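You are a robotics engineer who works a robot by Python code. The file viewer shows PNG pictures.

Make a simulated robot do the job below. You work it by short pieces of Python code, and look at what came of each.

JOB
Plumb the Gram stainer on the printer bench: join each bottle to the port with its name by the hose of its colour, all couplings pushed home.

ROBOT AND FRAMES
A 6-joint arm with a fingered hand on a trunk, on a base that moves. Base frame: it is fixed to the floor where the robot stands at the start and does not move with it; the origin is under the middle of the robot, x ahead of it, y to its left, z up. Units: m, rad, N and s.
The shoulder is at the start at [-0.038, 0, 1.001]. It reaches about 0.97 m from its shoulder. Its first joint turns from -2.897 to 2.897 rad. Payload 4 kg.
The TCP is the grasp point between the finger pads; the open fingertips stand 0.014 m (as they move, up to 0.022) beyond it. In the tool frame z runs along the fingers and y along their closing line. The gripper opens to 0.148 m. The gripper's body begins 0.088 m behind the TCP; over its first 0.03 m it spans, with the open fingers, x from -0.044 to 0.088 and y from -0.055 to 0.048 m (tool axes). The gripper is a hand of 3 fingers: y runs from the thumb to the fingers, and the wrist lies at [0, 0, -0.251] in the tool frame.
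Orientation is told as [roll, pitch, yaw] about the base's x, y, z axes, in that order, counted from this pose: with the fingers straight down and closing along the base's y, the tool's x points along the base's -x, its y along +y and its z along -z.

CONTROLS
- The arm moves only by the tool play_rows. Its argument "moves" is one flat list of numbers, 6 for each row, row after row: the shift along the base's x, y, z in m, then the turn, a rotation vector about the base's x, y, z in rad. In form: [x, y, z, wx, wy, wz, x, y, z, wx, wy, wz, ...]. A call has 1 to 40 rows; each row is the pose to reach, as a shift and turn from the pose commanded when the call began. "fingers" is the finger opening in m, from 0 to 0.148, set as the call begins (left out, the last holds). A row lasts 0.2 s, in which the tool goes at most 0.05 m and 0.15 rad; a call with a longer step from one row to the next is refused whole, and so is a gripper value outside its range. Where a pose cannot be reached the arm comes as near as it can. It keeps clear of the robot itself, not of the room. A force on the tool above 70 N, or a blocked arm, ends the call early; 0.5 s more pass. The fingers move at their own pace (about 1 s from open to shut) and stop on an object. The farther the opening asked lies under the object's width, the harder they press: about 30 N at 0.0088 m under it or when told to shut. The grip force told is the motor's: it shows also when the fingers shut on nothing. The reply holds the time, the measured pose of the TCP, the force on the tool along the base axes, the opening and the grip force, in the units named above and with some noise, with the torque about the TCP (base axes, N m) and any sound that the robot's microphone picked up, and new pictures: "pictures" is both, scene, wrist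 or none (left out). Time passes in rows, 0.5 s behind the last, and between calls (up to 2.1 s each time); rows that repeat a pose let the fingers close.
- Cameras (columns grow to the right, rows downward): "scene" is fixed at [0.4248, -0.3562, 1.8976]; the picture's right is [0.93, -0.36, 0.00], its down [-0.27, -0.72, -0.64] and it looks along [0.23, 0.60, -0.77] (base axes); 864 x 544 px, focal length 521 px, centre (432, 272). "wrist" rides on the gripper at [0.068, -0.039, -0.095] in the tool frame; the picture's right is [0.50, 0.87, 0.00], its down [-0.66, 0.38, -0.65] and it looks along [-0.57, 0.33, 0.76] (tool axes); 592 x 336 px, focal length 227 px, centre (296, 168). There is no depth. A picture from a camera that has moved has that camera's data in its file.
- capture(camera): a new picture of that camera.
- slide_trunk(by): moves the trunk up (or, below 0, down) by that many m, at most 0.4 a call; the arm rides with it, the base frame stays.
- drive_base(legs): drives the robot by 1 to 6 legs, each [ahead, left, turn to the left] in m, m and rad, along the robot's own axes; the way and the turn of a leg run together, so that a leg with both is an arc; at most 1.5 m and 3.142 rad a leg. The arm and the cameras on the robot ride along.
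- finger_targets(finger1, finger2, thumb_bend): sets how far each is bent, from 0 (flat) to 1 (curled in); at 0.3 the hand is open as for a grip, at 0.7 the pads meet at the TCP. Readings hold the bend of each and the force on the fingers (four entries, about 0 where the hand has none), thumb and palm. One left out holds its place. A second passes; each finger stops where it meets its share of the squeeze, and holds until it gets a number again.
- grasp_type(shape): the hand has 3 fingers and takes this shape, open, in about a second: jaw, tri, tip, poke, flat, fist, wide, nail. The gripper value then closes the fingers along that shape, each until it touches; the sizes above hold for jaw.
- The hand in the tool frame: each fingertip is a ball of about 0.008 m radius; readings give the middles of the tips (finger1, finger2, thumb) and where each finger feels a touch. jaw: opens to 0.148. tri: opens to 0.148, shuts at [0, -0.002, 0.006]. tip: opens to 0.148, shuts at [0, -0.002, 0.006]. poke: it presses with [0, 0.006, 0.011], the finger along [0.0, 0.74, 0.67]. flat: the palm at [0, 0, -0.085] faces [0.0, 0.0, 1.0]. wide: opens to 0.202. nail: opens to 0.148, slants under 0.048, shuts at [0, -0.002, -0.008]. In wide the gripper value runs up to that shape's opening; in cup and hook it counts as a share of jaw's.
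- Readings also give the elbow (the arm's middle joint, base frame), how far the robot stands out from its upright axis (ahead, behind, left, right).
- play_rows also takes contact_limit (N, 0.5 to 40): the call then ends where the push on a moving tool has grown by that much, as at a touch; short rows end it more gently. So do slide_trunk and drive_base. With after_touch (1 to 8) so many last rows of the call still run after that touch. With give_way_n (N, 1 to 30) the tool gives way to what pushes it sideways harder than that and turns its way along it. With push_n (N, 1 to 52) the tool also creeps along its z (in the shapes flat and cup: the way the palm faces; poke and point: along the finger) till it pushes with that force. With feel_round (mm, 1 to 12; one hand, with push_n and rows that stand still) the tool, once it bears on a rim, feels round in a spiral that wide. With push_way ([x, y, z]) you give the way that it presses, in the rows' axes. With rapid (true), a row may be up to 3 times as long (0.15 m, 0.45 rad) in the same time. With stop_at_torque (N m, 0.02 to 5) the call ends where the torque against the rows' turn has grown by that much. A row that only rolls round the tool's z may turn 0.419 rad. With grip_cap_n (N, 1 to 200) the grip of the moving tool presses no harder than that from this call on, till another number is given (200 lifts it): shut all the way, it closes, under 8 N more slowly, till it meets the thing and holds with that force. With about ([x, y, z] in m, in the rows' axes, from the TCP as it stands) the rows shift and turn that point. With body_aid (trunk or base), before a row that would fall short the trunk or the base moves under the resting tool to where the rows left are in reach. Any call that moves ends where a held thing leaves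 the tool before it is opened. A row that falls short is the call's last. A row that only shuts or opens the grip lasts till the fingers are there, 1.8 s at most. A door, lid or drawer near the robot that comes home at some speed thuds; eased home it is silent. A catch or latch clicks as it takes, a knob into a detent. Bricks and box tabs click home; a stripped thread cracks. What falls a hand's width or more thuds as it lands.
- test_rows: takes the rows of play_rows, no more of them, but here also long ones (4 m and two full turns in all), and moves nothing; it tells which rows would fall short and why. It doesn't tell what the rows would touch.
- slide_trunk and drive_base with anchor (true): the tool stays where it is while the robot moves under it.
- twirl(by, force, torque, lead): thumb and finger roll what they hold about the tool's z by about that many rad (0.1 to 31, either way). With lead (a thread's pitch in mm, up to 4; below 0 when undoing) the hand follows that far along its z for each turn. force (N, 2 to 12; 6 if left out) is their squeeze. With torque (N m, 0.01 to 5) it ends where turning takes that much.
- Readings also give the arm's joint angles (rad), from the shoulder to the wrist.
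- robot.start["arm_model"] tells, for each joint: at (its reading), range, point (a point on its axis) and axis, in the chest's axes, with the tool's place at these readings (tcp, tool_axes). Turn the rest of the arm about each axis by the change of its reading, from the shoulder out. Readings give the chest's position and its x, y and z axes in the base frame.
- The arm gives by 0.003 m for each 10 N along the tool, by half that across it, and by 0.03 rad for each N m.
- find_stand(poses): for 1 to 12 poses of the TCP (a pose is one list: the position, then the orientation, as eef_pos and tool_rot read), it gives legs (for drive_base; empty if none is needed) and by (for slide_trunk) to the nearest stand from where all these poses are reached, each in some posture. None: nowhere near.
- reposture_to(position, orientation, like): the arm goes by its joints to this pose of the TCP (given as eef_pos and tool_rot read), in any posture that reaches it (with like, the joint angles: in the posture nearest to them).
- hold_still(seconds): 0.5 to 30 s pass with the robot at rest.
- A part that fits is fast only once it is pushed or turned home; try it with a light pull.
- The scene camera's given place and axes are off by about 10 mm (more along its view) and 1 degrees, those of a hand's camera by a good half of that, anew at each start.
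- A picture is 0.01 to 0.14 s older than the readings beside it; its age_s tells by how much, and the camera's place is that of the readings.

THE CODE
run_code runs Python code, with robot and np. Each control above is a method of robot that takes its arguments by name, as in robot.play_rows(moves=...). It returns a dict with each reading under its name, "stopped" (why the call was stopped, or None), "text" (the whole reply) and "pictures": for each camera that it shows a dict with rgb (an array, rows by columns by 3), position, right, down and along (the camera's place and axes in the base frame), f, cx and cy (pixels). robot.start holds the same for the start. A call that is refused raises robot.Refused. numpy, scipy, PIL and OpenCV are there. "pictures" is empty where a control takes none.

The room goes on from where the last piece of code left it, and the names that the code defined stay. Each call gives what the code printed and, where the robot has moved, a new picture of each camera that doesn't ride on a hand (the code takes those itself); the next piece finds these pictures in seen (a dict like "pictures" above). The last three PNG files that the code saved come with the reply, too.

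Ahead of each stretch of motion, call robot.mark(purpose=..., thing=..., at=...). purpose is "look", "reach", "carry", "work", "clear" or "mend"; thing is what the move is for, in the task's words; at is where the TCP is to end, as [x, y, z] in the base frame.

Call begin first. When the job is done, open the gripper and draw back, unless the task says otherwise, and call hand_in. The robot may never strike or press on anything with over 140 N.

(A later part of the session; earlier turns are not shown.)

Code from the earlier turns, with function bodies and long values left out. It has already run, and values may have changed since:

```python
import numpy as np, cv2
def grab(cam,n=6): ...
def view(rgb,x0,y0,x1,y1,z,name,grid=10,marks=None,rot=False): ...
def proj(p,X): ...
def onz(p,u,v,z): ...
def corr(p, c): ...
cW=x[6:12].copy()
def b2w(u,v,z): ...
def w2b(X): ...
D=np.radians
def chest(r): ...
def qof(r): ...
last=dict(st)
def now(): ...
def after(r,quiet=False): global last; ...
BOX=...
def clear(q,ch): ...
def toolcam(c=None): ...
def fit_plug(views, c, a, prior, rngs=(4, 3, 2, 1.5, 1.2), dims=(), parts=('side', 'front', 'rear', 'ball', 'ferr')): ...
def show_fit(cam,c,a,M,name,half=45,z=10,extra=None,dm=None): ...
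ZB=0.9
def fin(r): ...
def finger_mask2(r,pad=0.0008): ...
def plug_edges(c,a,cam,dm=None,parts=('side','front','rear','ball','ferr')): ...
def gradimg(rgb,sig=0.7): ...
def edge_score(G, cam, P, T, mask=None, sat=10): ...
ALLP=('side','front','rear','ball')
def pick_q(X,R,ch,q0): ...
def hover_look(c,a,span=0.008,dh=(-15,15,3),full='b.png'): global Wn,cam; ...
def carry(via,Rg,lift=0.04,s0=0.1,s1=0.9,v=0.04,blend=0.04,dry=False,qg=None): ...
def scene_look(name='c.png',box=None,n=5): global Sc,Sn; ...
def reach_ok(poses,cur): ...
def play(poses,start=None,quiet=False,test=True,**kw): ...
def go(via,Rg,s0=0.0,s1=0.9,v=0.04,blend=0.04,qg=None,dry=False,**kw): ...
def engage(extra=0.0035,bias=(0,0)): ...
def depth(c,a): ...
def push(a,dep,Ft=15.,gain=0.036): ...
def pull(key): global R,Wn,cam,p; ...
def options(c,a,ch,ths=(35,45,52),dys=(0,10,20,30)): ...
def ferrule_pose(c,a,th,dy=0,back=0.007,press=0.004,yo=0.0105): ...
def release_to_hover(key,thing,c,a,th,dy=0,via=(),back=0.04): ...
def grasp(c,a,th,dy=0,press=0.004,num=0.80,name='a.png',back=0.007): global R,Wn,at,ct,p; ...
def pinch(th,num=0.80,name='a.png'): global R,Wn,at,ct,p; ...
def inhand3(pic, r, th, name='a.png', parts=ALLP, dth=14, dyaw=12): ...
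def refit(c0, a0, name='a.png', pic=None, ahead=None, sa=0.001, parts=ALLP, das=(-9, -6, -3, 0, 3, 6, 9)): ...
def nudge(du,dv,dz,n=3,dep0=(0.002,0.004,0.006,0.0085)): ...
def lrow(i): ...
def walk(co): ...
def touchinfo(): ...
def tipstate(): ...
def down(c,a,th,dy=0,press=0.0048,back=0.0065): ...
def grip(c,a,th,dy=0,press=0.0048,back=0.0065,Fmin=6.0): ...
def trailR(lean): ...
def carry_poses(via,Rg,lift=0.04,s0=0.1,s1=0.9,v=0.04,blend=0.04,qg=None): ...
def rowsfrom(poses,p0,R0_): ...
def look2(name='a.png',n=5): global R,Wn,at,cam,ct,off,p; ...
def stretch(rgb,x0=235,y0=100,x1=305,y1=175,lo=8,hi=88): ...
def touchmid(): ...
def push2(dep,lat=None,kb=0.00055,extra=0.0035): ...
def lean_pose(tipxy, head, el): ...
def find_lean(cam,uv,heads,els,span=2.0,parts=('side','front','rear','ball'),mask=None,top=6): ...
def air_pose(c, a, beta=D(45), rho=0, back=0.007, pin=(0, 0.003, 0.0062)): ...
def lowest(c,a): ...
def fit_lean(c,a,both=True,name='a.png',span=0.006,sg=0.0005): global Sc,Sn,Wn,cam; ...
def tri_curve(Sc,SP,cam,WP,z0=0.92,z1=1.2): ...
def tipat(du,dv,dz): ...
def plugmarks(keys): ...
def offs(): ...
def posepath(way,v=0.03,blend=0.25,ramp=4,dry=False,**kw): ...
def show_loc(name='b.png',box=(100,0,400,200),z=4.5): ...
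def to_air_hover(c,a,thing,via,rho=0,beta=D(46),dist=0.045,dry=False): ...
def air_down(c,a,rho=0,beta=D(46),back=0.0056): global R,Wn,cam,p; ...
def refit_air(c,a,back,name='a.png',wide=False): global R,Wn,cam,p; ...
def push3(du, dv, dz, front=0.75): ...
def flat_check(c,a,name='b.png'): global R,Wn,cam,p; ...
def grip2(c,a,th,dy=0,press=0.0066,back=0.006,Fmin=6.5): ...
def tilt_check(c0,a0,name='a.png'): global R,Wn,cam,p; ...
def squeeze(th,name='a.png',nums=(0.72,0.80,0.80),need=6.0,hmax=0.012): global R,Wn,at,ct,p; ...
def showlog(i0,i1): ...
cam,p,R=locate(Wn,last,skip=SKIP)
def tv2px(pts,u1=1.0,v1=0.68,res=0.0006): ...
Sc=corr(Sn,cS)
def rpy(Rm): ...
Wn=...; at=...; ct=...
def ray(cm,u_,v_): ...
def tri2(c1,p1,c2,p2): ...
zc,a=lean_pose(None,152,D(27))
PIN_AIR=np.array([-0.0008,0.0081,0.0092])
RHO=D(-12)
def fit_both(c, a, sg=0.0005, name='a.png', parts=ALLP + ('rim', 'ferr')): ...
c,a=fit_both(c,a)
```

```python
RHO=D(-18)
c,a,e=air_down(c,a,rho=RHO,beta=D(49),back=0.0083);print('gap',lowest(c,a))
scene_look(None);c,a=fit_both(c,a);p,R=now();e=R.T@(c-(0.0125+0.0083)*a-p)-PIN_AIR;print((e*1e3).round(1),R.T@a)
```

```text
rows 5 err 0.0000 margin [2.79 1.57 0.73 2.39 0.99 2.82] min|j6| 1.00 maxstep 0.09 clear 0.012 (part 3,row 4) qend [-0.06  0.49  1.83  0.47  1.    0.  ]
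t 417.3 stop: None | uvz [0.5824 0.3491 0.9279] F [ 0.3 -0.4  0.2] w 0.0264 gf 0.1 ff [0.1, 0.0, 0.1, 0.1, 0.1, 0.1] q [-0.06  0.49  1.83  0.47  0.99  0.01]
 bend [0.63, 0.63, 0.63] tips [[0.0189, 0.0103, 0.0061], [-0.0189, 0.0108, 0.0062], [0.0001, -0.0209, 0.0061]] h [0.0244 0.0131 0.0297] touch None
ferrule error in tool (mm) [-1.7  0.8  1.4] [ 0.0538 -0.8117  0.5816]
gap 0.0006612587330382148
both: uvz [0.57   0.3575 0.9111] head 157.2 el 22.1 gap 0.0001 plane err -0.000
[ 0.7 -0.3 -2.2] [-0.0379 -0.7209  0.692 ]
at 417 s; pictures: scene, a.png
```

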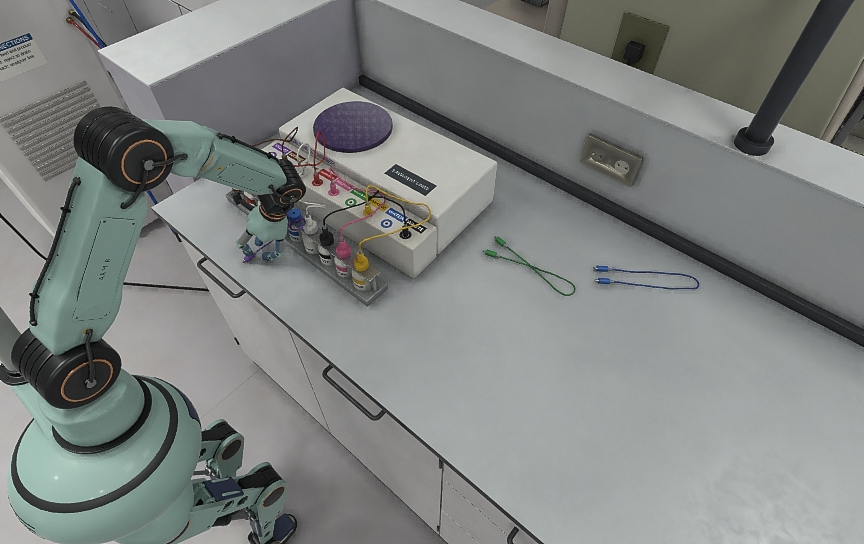

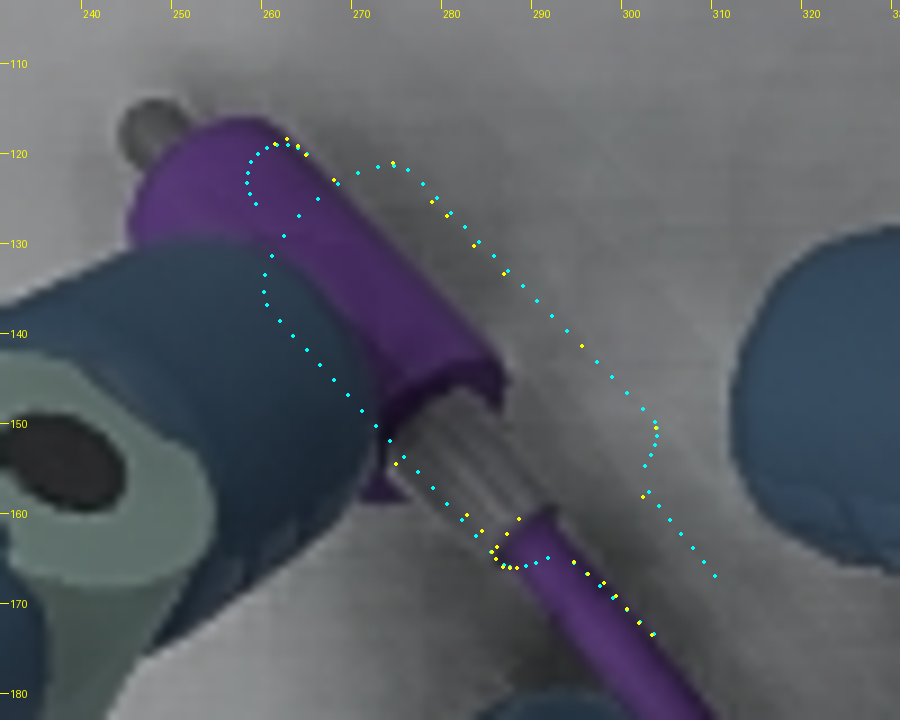

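```python
def search_lean(c,a,span=0.015,dh=(-15,15,5),de=(-15,15,5),parts=ALLP+('ferr','rim')):
    global Wn,cam,p,R
    Wn=grab('wrist',5);cam=corr(Wn,cW);p,R=now();mk=finger_mask2(last);G=gradimg(cam['rgb']);g=np.arange(-span,span+1e-9,0.0008);O=np.stack(np.meshgrid(g,g),-1).reshape(-1,2);O=np.c_[O,np.zeros(len(O))];out=[]
    d=w2b(a);h0=np.degrees(np.arctan2(d[1],d[0]));e0=np.degrees(np.arcsin(-a[2]))
    for h in np.arange(dh[0],dh[1]+.1,dh[2]):
        for el in np.arange(de[0],de[1]+.1,de[2]):
            if e0+el<-2: continue
            zc,a1=lean_pose(None,h0+h,D(max(0,e0+el)));c1=np.r_[c[:2],ZB+zc];P,T,_=plug_edges(c1,a1,cam,parts=parts);s=edge_score(G,cam,P[None]+O[:,None],T[None],mk);i=s.argmax();out.append((s[i],h0+h,e0+el,c1+O[i],a1))
    out.sort(key=lambda o:-o[0])
    for o in out[:4]: print('%.1f head %.0f el %.0f'%o[:3],w2b(o[3]))
    c,a=out[0][3:]
    c,a,_,M=fit_plug([(cam,mk)],c,a,lambda c_,a_:np.r_[lowest(c_,a_)/0.0007],rngs=(2,1.5,1.2),parts=parts)
    show_fit(cam,c,a,M[0],'a.png',half=40,z=9);d=w2b(a);e=R.T@(c-(0.0125+0.0083)*a-p)-PIN_AIR
    print('uvz',w2b(c),'head %.1f el %.1f'%(np.degrees(np.arctan2(d[1],d[0])),np.degrees(np.arcsin(-a[2]))),'gap %.4f'%lowest(c,a),'err',(e*1e3).round(1),R.T@a)
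    return c,a,e
zc,a=lean_pose(None,156,D(18));c=b2w(0.566,0.357,ZB+zc)
c,a,e=search_lean(c,a);view(Wn['rgb'],0,0,592,336,1.6,'c.png',grid=40);show_fit(Sc,c,a,None,'b.png',half=30,z=12)
```

```text
54.1 head 156 el 23 [0.5595 0.3579 0.9111]
53.2 head 156 el 18 [0.5602 0.3576 0.9103]
50.9 head 161 el 28 [0.5595 0.3579 0.9119]
48.4 head 156 el 13 [0.5591 0.3572 0.9094]
uvz [0.5597 0.358  0.9109] head 157.9 el 24.4 gap -0.0004 err [ -1.5 -10.2   0.3] [-0.061  -0.6966  0.7149]
at 417 s; pictures: a.png, c.png, b.png
```

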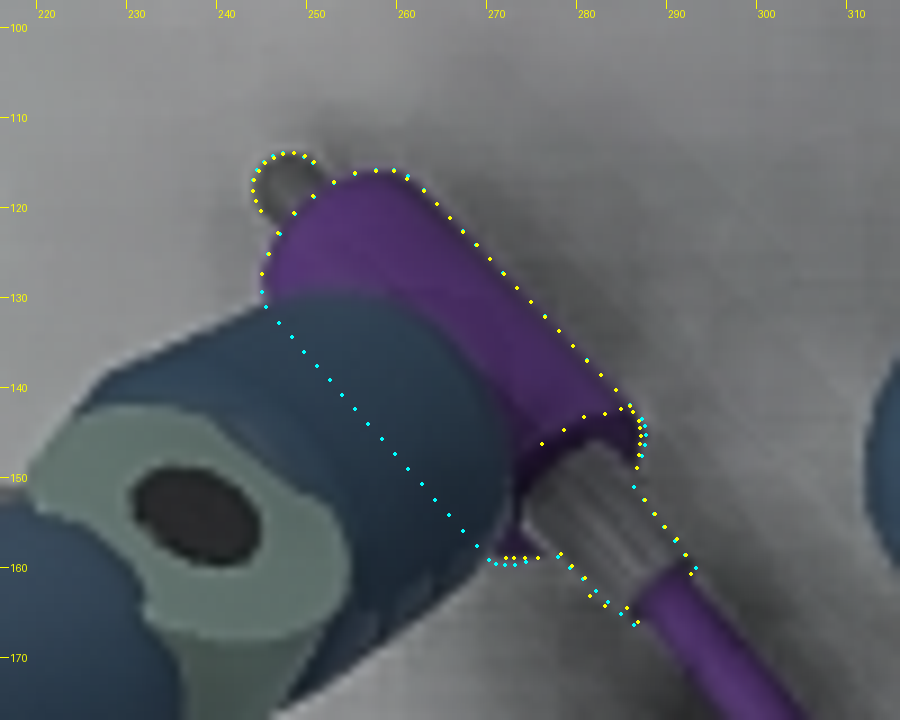

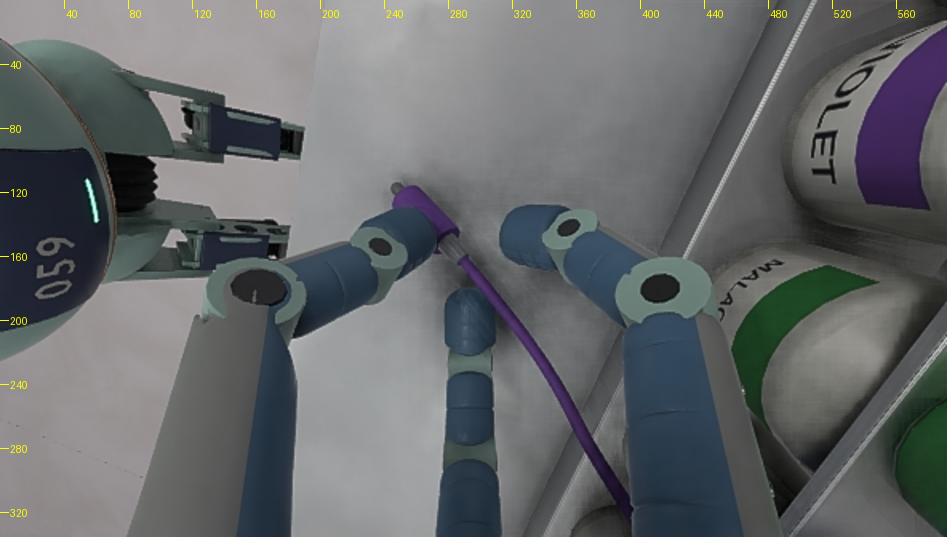

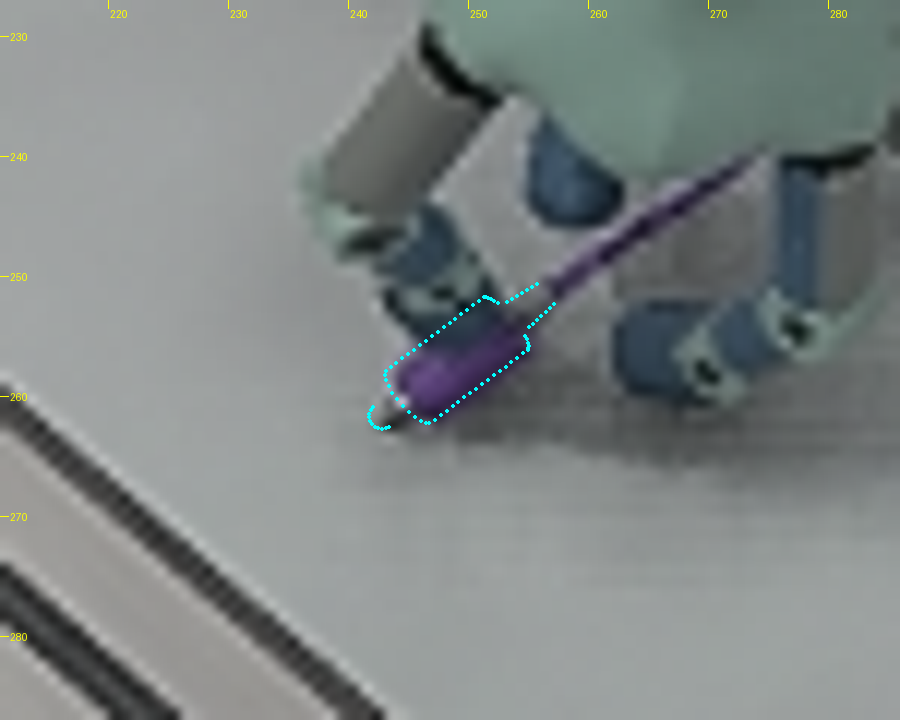

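```python
d=R@(e+np.array([0.0005,0,0.0005]))
r=after(robot.play_rows(moves=np.ravel([np.r_[d*s,0,0,0] for s in (0.35,0.8,1)]).tolist()));fin(r)
c,a,e=search_lean(c,a,span=0.008,dh=(-8,8,4),de=(-12,8,4))
scene_look(None);show_fit(Sc,c,a,None,'b.png',half=30,z=12)
```

```text
t 418.3 stop: None | uvz [0.5712 0.3497 0.931 ] F [-0.1 -1.  -0.2] w 0.0264 gf 0.1 ff [0.0, 0.0, 0.0, 0.0, 0.1, 0.0] q [-0.06  0.47  1.87  0.48  0.98  0.  ]
 bend [0.63, 0.63, 0.63] tips [[0.0189, 0.0103, 0.0061], [-0.0189, 0.0108, 0.0062], [-0.0003, -0.0213, 0.0068]] h [0.0276 0.0162 0.0323] touch None
68.8 head 166 el 28 [0.5594 0.3627 0.9119]
67.8 head 166 el 24 [0.5591 0.362  0.9114]
67.1 head 162 el 24 [0.5594 0.3627 0.9114]
66.5 head 166 el 32 [0.5587 0.363  0.9129]
uvz [0.5594 0.3621 0.9106] head 164.5 el 24.5 gap -0.0008 err [5.9 0.5 2.4] [-0.1623 -0.707   0.6883]
at 418 s; pictures: scene, a.png, b.png
```

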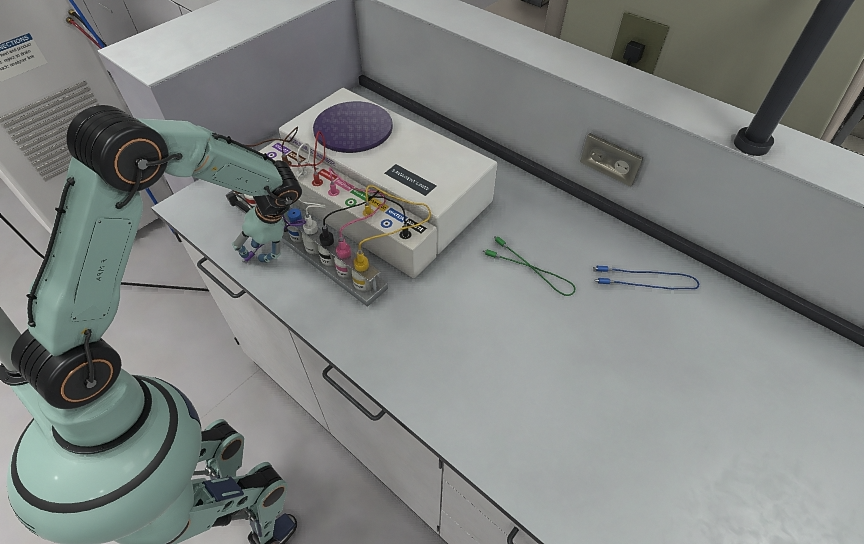

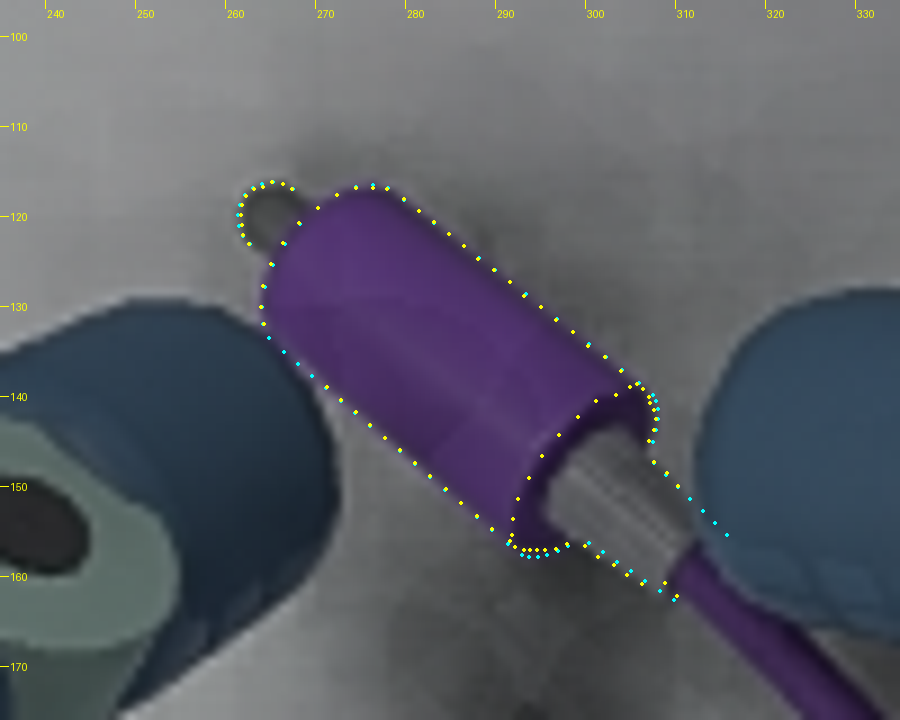

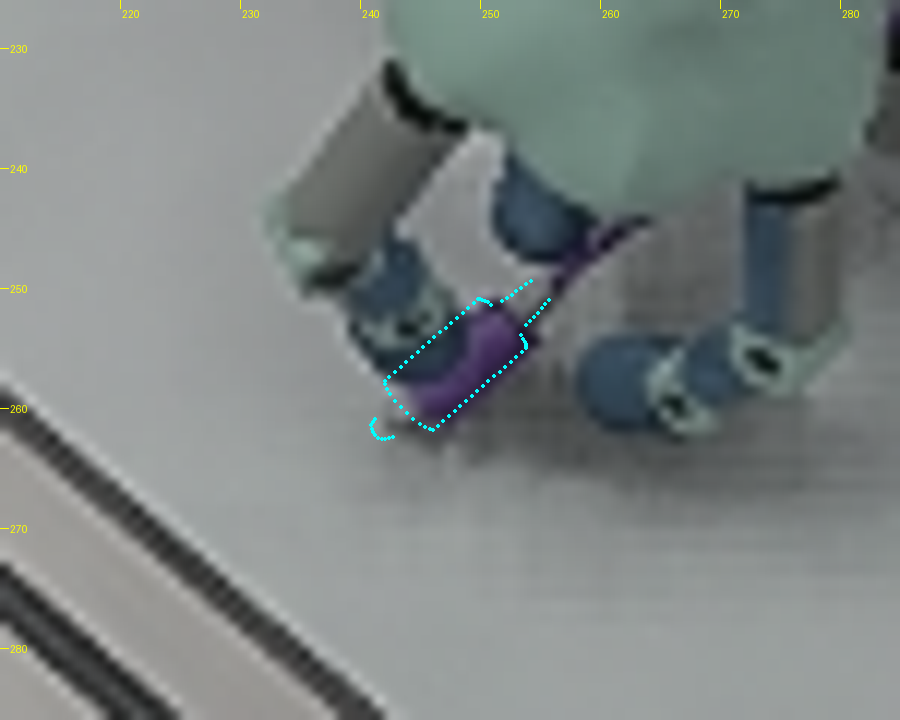

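```python
d=R@(np.array([4.5,0.2,1.8])*1e-3)
r=after(robot.play_rows(moves=np.ravel([np.r_[d*s,0,0,0] for s in (0.6,1)]).tolist()));fin(r)
c,a,e=search_lean(c,a,span=0.006,dh=(-8,8,4),de=(-8,8,4))
```

```text
t 419.2 stop: None | uvz [0.5732 0.3547 0.9308] F [-0.2  0.2 -0.2] w 0.0264 gf 0.1 ff [0.0, 0.0, 0.0, 0.0, 0.0, 0.0] q [-0.08  0.47  1.86  0.48  0.98  0.01]
 bend [0.63, 0.63, 0.63] tips [[0.0189, 0.0103, 0.0061], [-0.0189, 0.0108, 0.0062], [-0.0002, -0.0213, 0.0055]] h [0.0274 0.016  0.0333] touch None
66.4 head 164 el 24 [0.5607 0.3619 0.9114]
60.0 head 164 el 28 [0.5607 0.3619 0.9119]
57.2 head 164 el 20 [0.5607 0.3619 0.9107]
54.8 head 160 el 20 [0.5607 0.3619 0.9107]
uvz [0.5605 0.3618 0.9107] head 164.0 el 24.6 gap -0.0007 err [0.7 0.6 0.3] [-0.1545 -0.7052  0.6919]
at 419 s; pictures: scene, a.png
```

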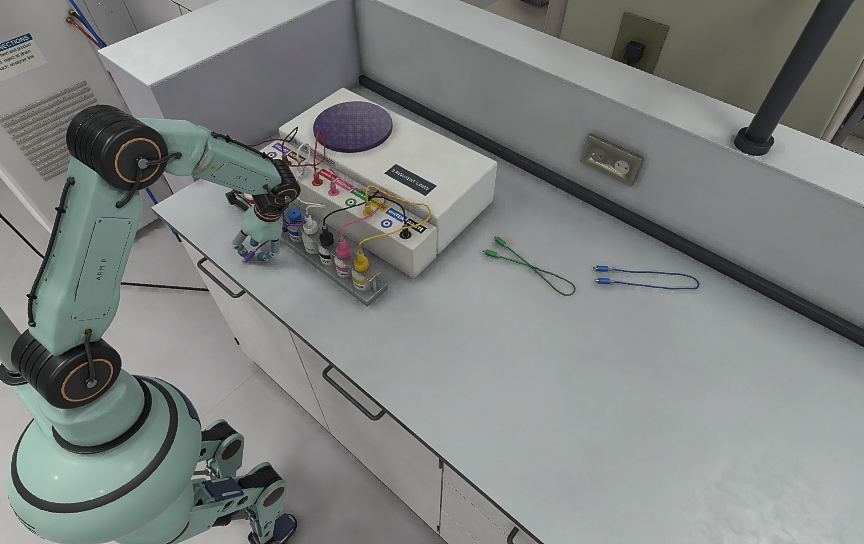

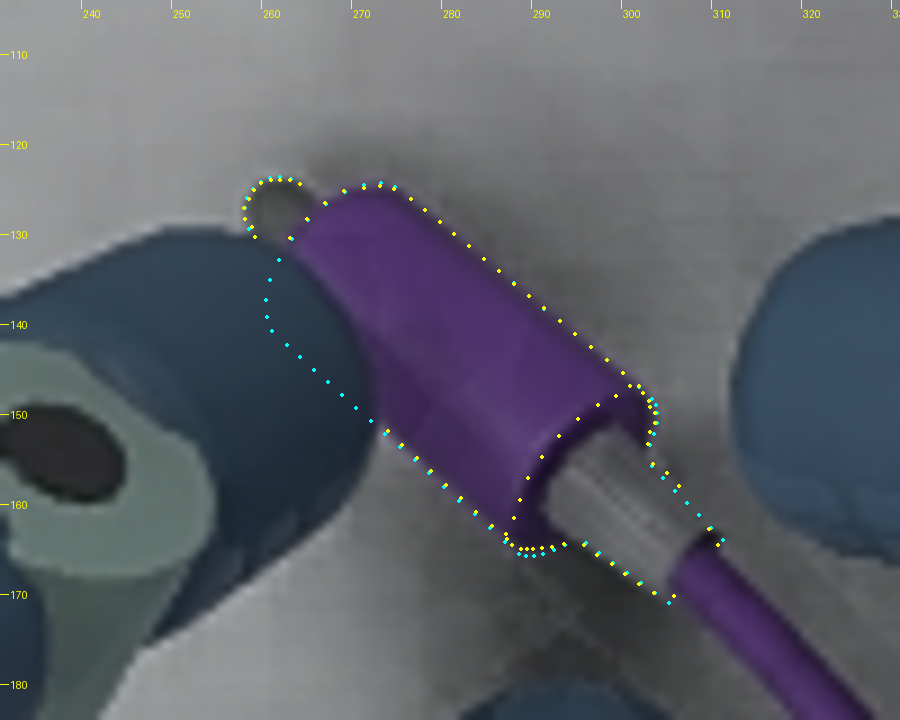

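```python
def centred():
    global Wn,ct,at,p,R
    Wn=grab('wrist',4);p,R=now();ct,at=inhand3(Wn,last,D(43),name='a.png');T=np.array(last['fingertips']);mid=(T[0]+T[1])/2;tc=toolcam()
    m=ct+((mid-ct)@at)*at;d=m-tc['position'];m2=m+d*((0.5*mid[0]-m[0])/d[0]);e_=np.cross(at,[1.,0,0]);e_/=np.linalg.norm(e_);e_*=np.sign(e_[1])
    print('  offset along e if x-centred: %.1f mm'%((m2-mid)@e_*1e3))
r=after(robot.finger_targets(finger1=0.686,finger2=0.686));fin(r);offs();centred()
```

```text
t 420.0 stop: None | uvz [0.5731 0.3546 0.9308] F [-0.4  0.2  0.7] w 0.0143 gf 0.0 ff [0.1, 0.1, 0.0, 0.0, 0.0, 0.0] q [-0.07  0.47  1.86  0.48  0.98  0.01]
 bend [0.68, 0.68, 0.63] tips [[0.0111, 0.0057, 0.0056], [-0.0101, 0.0061, 0.0063], [-0.0002, -0.0213, 0.0055]] h [0.0271 0.0201 0.0333] touch None
in hand c [-0.003  -0.0067  0.0238] a [-0.1338 -0.663   0.7366] angle 42.0 rear ahead of tips 0.0095 axis off [-0.0005  0.002   0.0017] edges 46.5 end [-0.0059 -0.0213  0.04  ]
  offset along e if x-centred: 2.2 mm
at 420 s; pictures: scene, a.png
```

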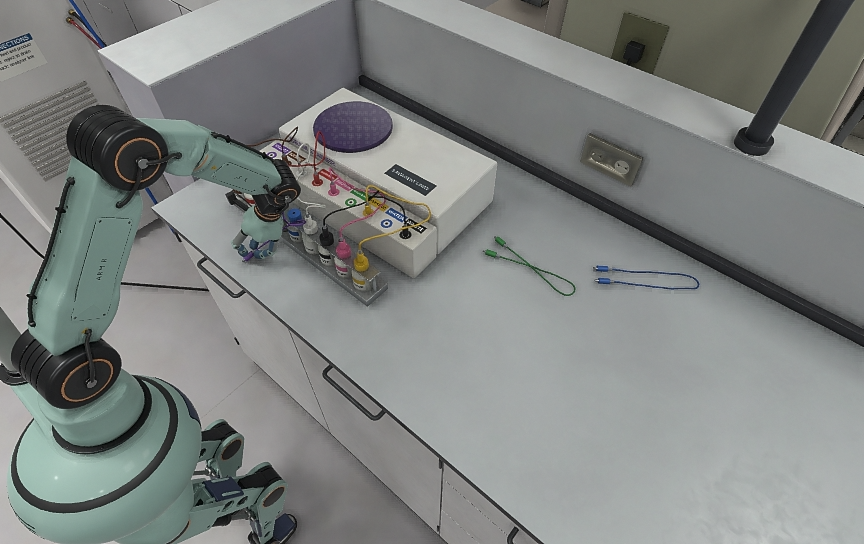

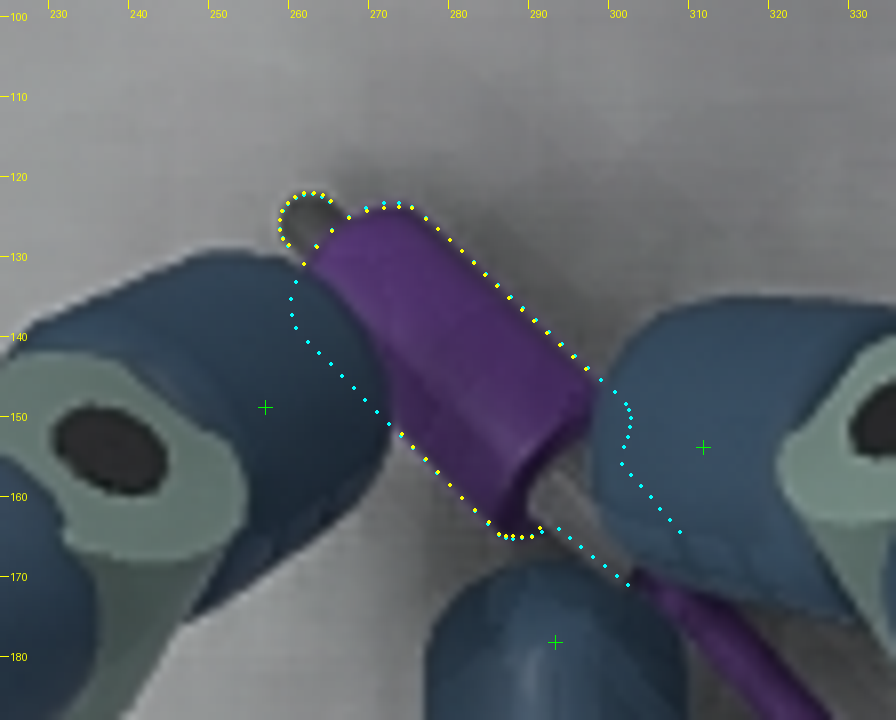

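```python
squeeze(D(42),nums=(0.73,)); offs()
```

```text
t 421.0 stop: None | uvz [0.5731 0.3545 0.9307] F [ 0.8  0.2 -0.4] w 0.0091 gf 11.2 ff [11.3, 11.4, 0.0, 0.0, 0.0, 0.0] q [-0.07  0.47  1.86  0.48  0.98  0.01]
   > touch: [[0.002, 0.004, 0.0094], [-0.003, 0.0034, 0.0088], -]
 bend [0.71, 0.71, 0.63] tips [[0.0059, 0.002, 0.0037], [-0.0066, 0.0018, 0.0045], [-0.0002, -0.0213, 0.0055]] h [0.0285 0.0242 0.0332] touch [[0.002, 0.004, 0.0094], [-0.003, 0.0034, 0.0088], None]
in hand c [-0.001  -0.0087  0.0235] a [-0.0272 -0.6741  0.7381] angle 42.4 rear ahead of tips 0.0090 axis off [-0.0001  0.0039  0.0035] edges 43.0 end [-0.0016 -0.0236  0.0398]
  touch offset e 4.8 s 2.3 ff [11.3, 11.4]
at 421 s; pictures: scene, a.png
```

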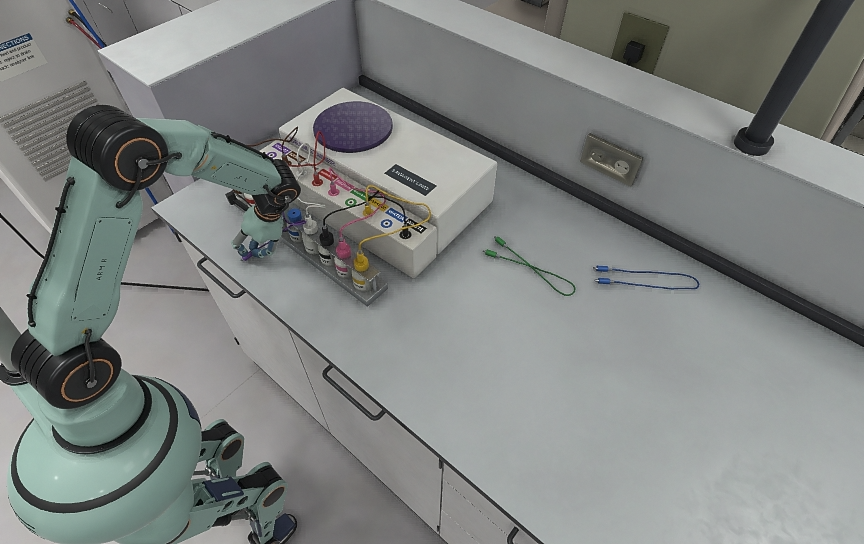

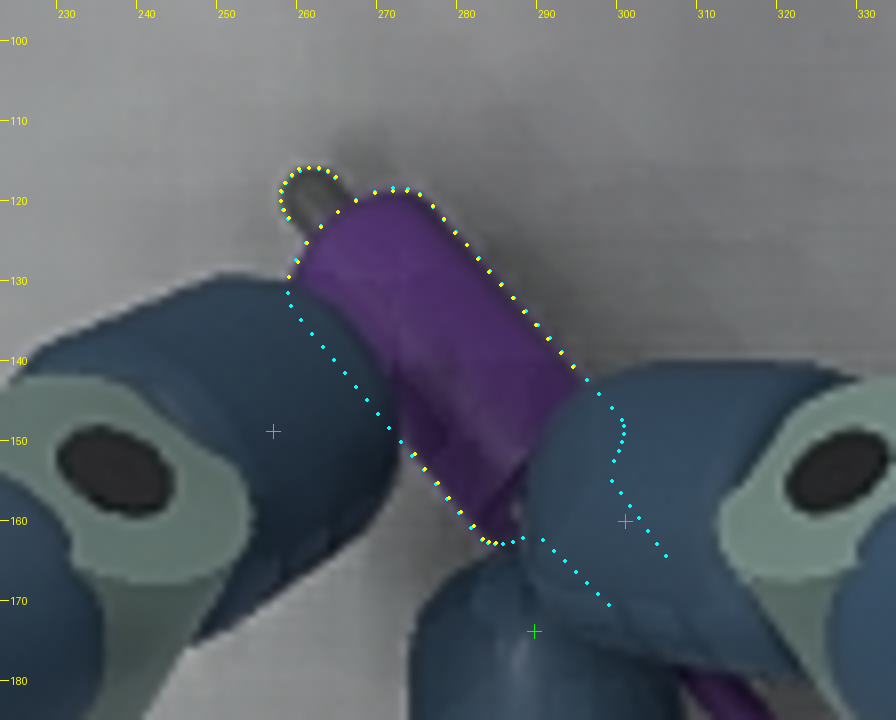

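```python
robot.mark(purpose='mend',thing='free violet coupling: pinch its ferrule anew',at=p.tolist())
d=R@(np.array([0.3,0.9,0.9])*1e-3)
r=after(robot.play_rows(moves=np.ravel([np.r_[d*s,0,0,0] for s in (0,0,1)]).tolist(),fingers=0.026));fin(r)
c,a,e=search_lean(c,a,span=0.008,dh=(-12,8,4),de=(-8,8,4))
def nerr(e): return 1.45*e[0]*1e3+1.1*0.707*(e[1]+e[2])*1e3+0.5
print('n',nerr(e))
```

```text
t 422.2 stop: None | uvz [0.5749 0.3547 0.9289] F [ 0.2 -0.  -0.2] w 0.0259 gf 0.1 ff [0.0, 0.0, 0.1, 0.0, 0.0, 0.0] q [-0.07  0.48  1.86  0.48  0.98  0.01]
 bend [0.63, 0.63, 0.63] tips [[0.0193, 0.0101, 0.0062], [-0.0184, 0.0114, 0.0059], [-0.0002, -0.0213, 0.0055]] h [0.0255 0.0143 0.0314] touch None
69.1 head 156 el 25 [0.563  0.365  0.9114]
62.8 head 156 el 29 [0.5627 0.366  0.912 ]
62.0 head 156 el 21 [0.563  0.365  0.9108]
57.4 head 152 el 25 [0.5634 0.3657 0.9114]
uvz [0.5628 0.3651 0.9104] head 155.3 el 23.9 gap -0.0009 err [ 1.6 -0.3 -0.7] [-0.0206 -0.693   0.7206]
n 2.055379329460418
at 422 s; pictures: scene, a.png
```

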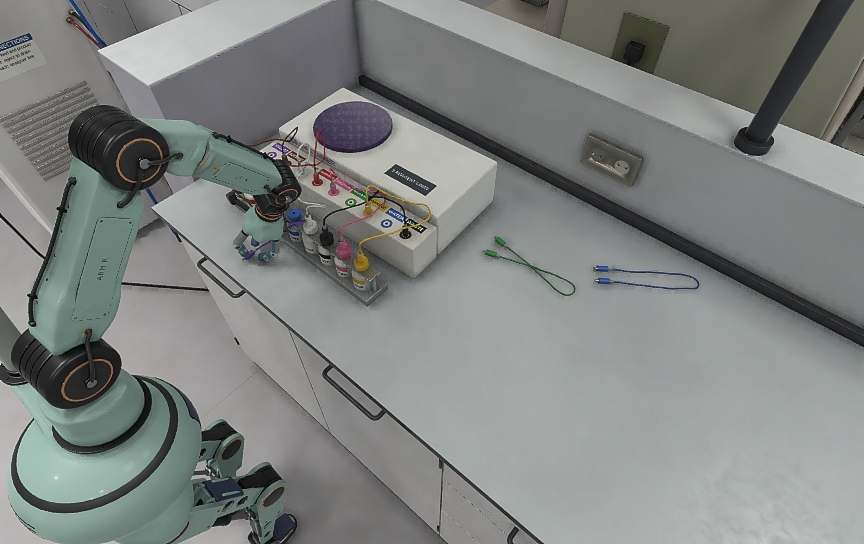

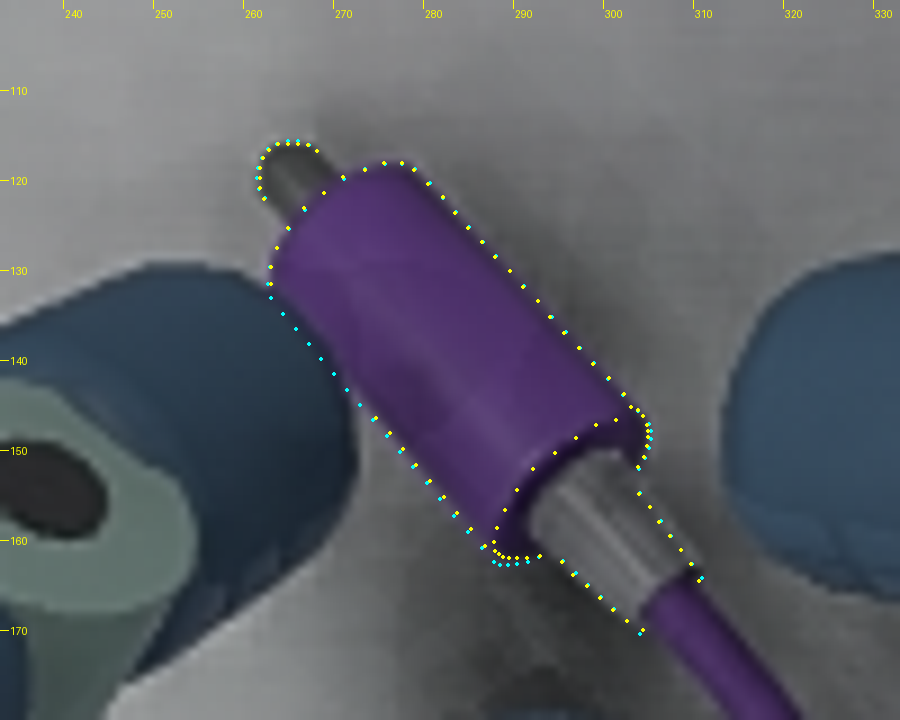

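```python
d=R@(np.array([1.7,-0.2,-0.3])*1e-3)
r=after(robot.play_rows(moves=np.r_[d,0,0,0].tolist()));fin(r)
c,a,e=search_lean(c,a,span=0.004,dh=(-4,4,4),de=(-4,4,4));print('n',nerr(e))
import shutil;shutil.copy('a.png','b.png')
r=after(robot.finger_targets(finger1=0.684,finger2=0.684));fin(r);offs();centred()
```

```text
t 422.8 stop: None | uvz [0.5746 0.3558 0.9308] F [-0.2  0.3  0.6] w 0.0258 gf 0.1 ff [0.0, 0.1, 0.0, 0.0, 0.0, 0.0] q [-0.08  0.47  1.86  0.48  0.98  0.01]
 bend [0.63, 0.63, 0.63] tips [[0.0193, 0.0101, 0.0062], [-0.0195, 0.0101, 0.0058], [-0.0002, -0.0213, 0.0055]] h [0.0274 0.0164 0.0332] touch None
66.3 head 155 el 24 [0.5624 0.3644 0.9113]
62.2 head 155 el 20 [0.5631 0.364  0.9106]
57.5 head 155 el 28 [0.5624 0.3644 0.9119]
55.5 head 159 el 24 [0.5624 0.3644 0.9113]
uvz [0.5626 0.3643 0.9107] head 155.6 el 23.8 gap -0.0006 err [-0.4  0.8  0. ] [-0.0218 -0.697   0.7168]
n 0.49578891852963625
t 423.6 stop: None | uvz [0.5746 0.3558 0.9307] F [-0.5  0.1 -0.9] w 0.0144 gf 0.0 ff [0.0, 0.0, 0.0, 0.0, 0.0, 0.0] q [-0.08  0.47  1.86  0.48  0.98  0.01]
 bend [0.68, 0.68, 0.63] tips [[0.0113, 0.0056, 0.0062], [-0.011, 0.0065, 0.0055], [-0.0002, -0.0213, 0.0055]] h [0.0265 0.0203 0.0331] touch None
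in hand c [-0.0017 -0.0061  0.0244] a [-0.0664 -0.6569  0.7511] angle 41.2 rear ahead of tips 0.0096 axis off [-0.0003  0.0023  0.002 ] edges 46.9 end [-0.0031 -0.0206  0.041 ]
  offset along e if x-centred: 2.7 mm
at 424 s; pictures: scene, b.png, a.png
```

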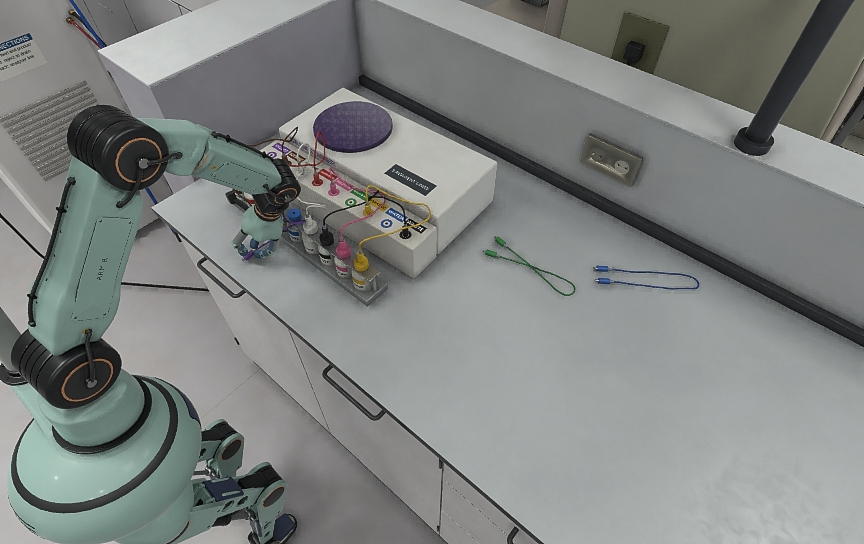

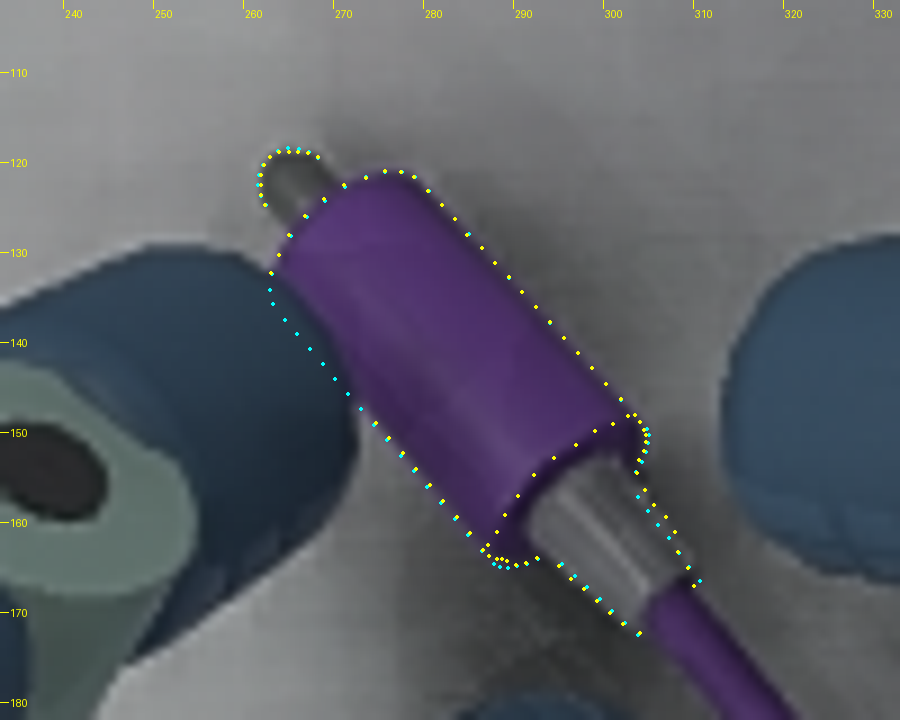

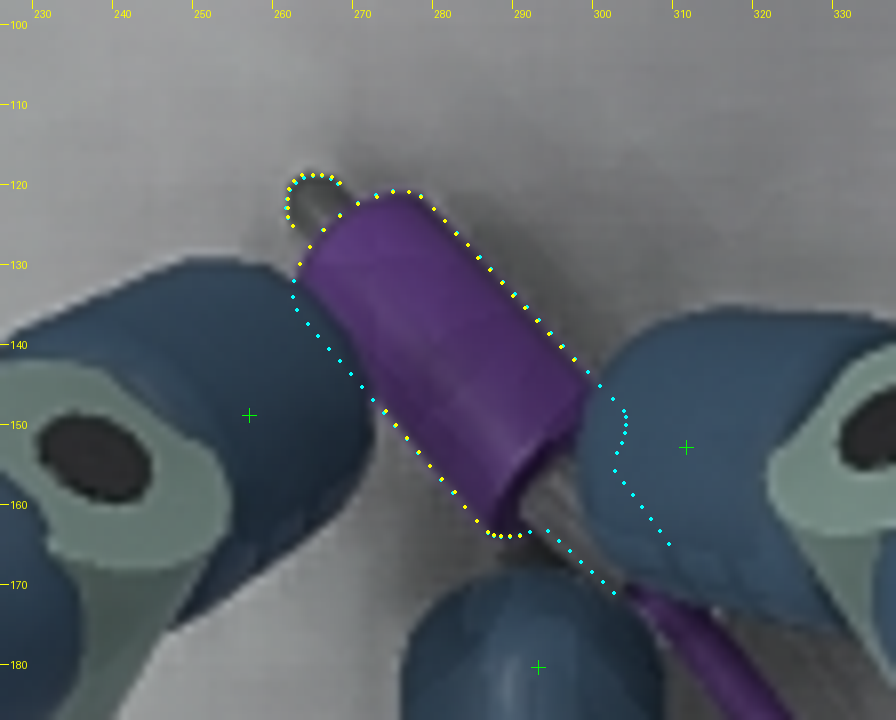

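```python
d=R@(np.array([0,1.6,1.7])*1e-3)
r=after(robot.play_rows(moves=np.r_[d,0,0,0].tolist()));fin(r);centred()
```

```text
t 424.2 stop: None | uvz [0.5755 0.3574 0.9287] F [ 0.4 -0.2  0.5] w 0.0143 gf 0.0 ff [0.1, 0.1, 0.1, 0.0, 0.0, 0.0] q [-0.08  0.48  1.85  0.48  0.98  0.01]
 bend [0.68, 0.68, 0.63] tips [[0.0113, 0.0056, 0.0062], [-0.0108, 0.006, 0.0061], [-0.0002, -0.0213, 0.0055]] h [0.0245 0.018  0.0311] touch None
in hand c [-0.0009 -0.0074  0.0222] a [-0.0389 -0.7279  0.6846] angle 46.8 rear ahead of tips 0.0081 axis off [-0.0004  0.0018  0.0019] edges 46.8 end [-0.0018 -0.0234  0.0372]
  offset along e if x-centred: 2.2 mm
at 424 s; pictures: scene, a.png
```

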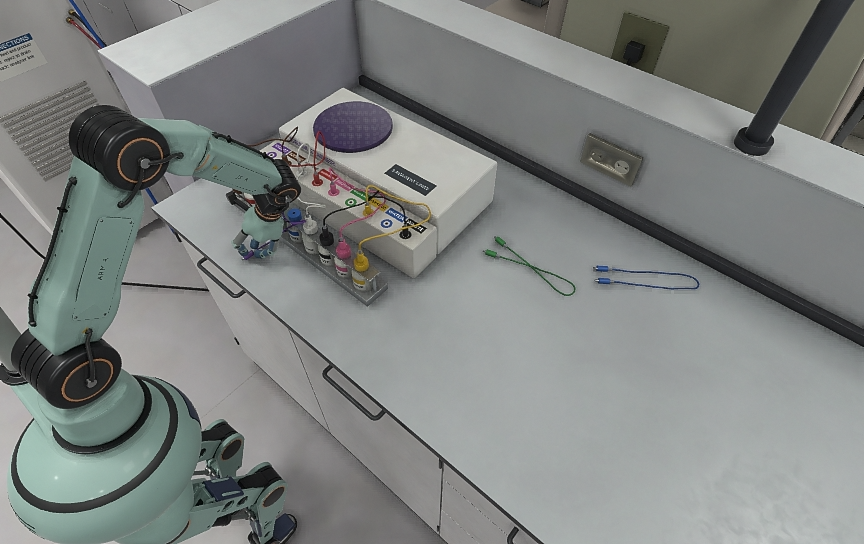

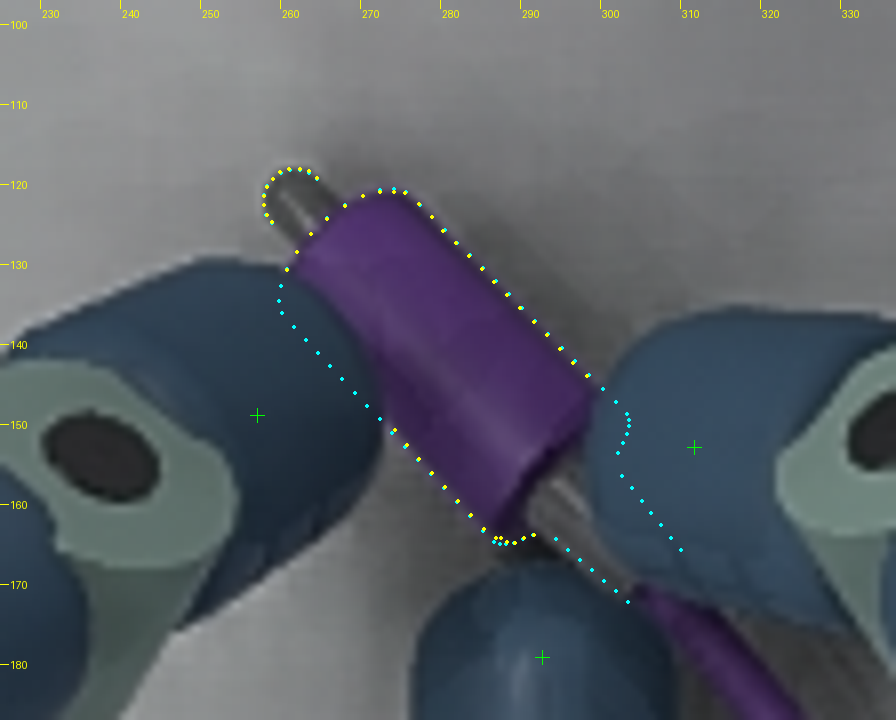

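```python
r=after(robot.finger_targets(finger1=0.671,finger2=0.671));fin(r);centred()
```

```text
t 425.0 stop: None | uvz [0.5753 0.3574 0.9287] F [-1.4 -0.3  1. ] w 0.0155 gf 0.1 ff [0.0, 0.1, 0.0, 0.0, 0.0, 0.0] q [-0.08  0.48  1.85  0.48  0.98  0.01]
 bend [0.67, 0.67, 0.63] tips [[0.012, 0.0066, 0.0064], [-0.0119, 0.0066, 0.0062], [-0.0002, -0.0213, 0.0055]] h [0.0242 0.0174 0.0311] touch None
in hand c [-0.0016 -0.0078  0.0232] a [-0.0477 -0.6953  0.7171] angle 44.1 rear ahead of tips 0.0098 axis off [-0.0005  0.001   0.001 ] edges 47.0 end [-0.0026 -0.0231  0.039 ]
  offset along e if x-centred: 0.7 mm
at 425 s; pictures: scene, a.png
```

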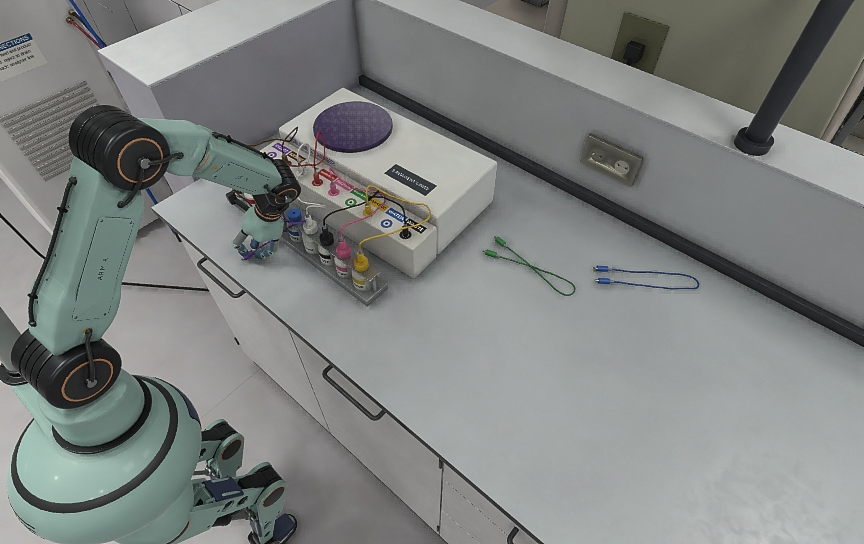

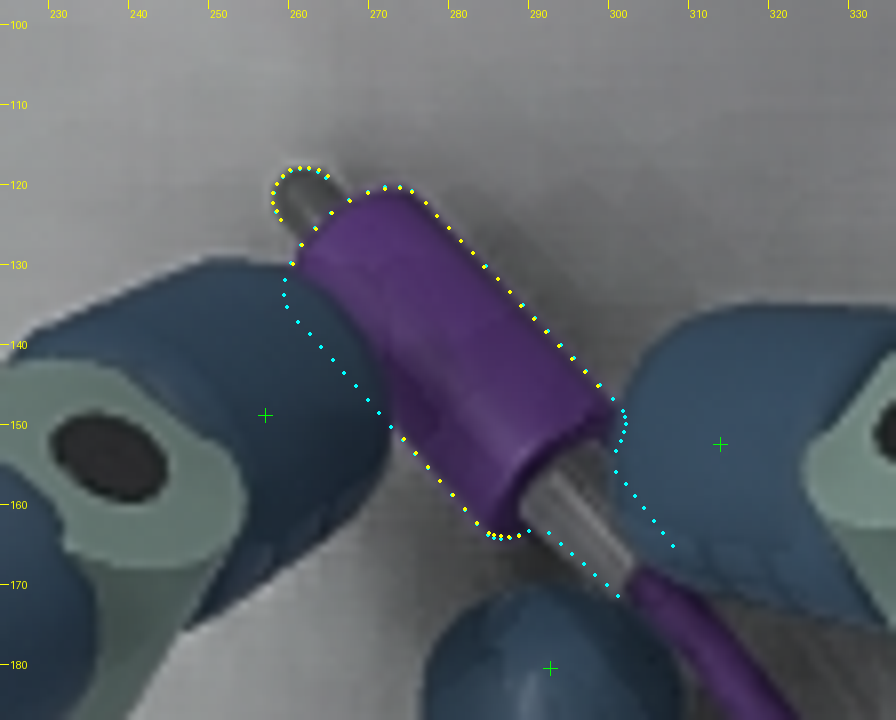

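```python
squeeze(D(43),nums=(0.80,)); offs()
```

```text
t 425.9 stop: None | uvz [0.5753 0.3574 0.9287] F [ 0.3 -0.9 -0.1] w 0.007 gf 10.1 ff [9.7, 9.7, 0.0, 0.0, 0.2, 0.0] q [-0.08  0.48  1.85  0.48  0.98  0.01]
   > touch: [[0.0025, -0.0013, 0.0043], [-0.0028, -0.0013, 0.0037], -]
 bend [0.72, 0.72, 0.63] tips [[0.0084, -0.0016, 0.0022], [-0.0077, -0.001, 0.0018], [-0.0002, -0.0213, 0.0055]] h [0.0297 0.0251 0.0311] touch [[0.0025, -0.0013, 0.0043], [-0.0028, -0.0013, 0.0037], None]
in hand c [-0.0016 -0.0148  0.0201] a [-0.0597 -0.6147  0.7865] angle 38.0 rear ahead of tips 0.0102 axis off [-0.0006  0.0004  0.0003] edges 40.0 end [-0.0029 -0.0284  0.0374]
  touch offset e 1.4 s 1.4 ff [9.7, 9.7]
at 426 s; pictures: scene, a.png
```

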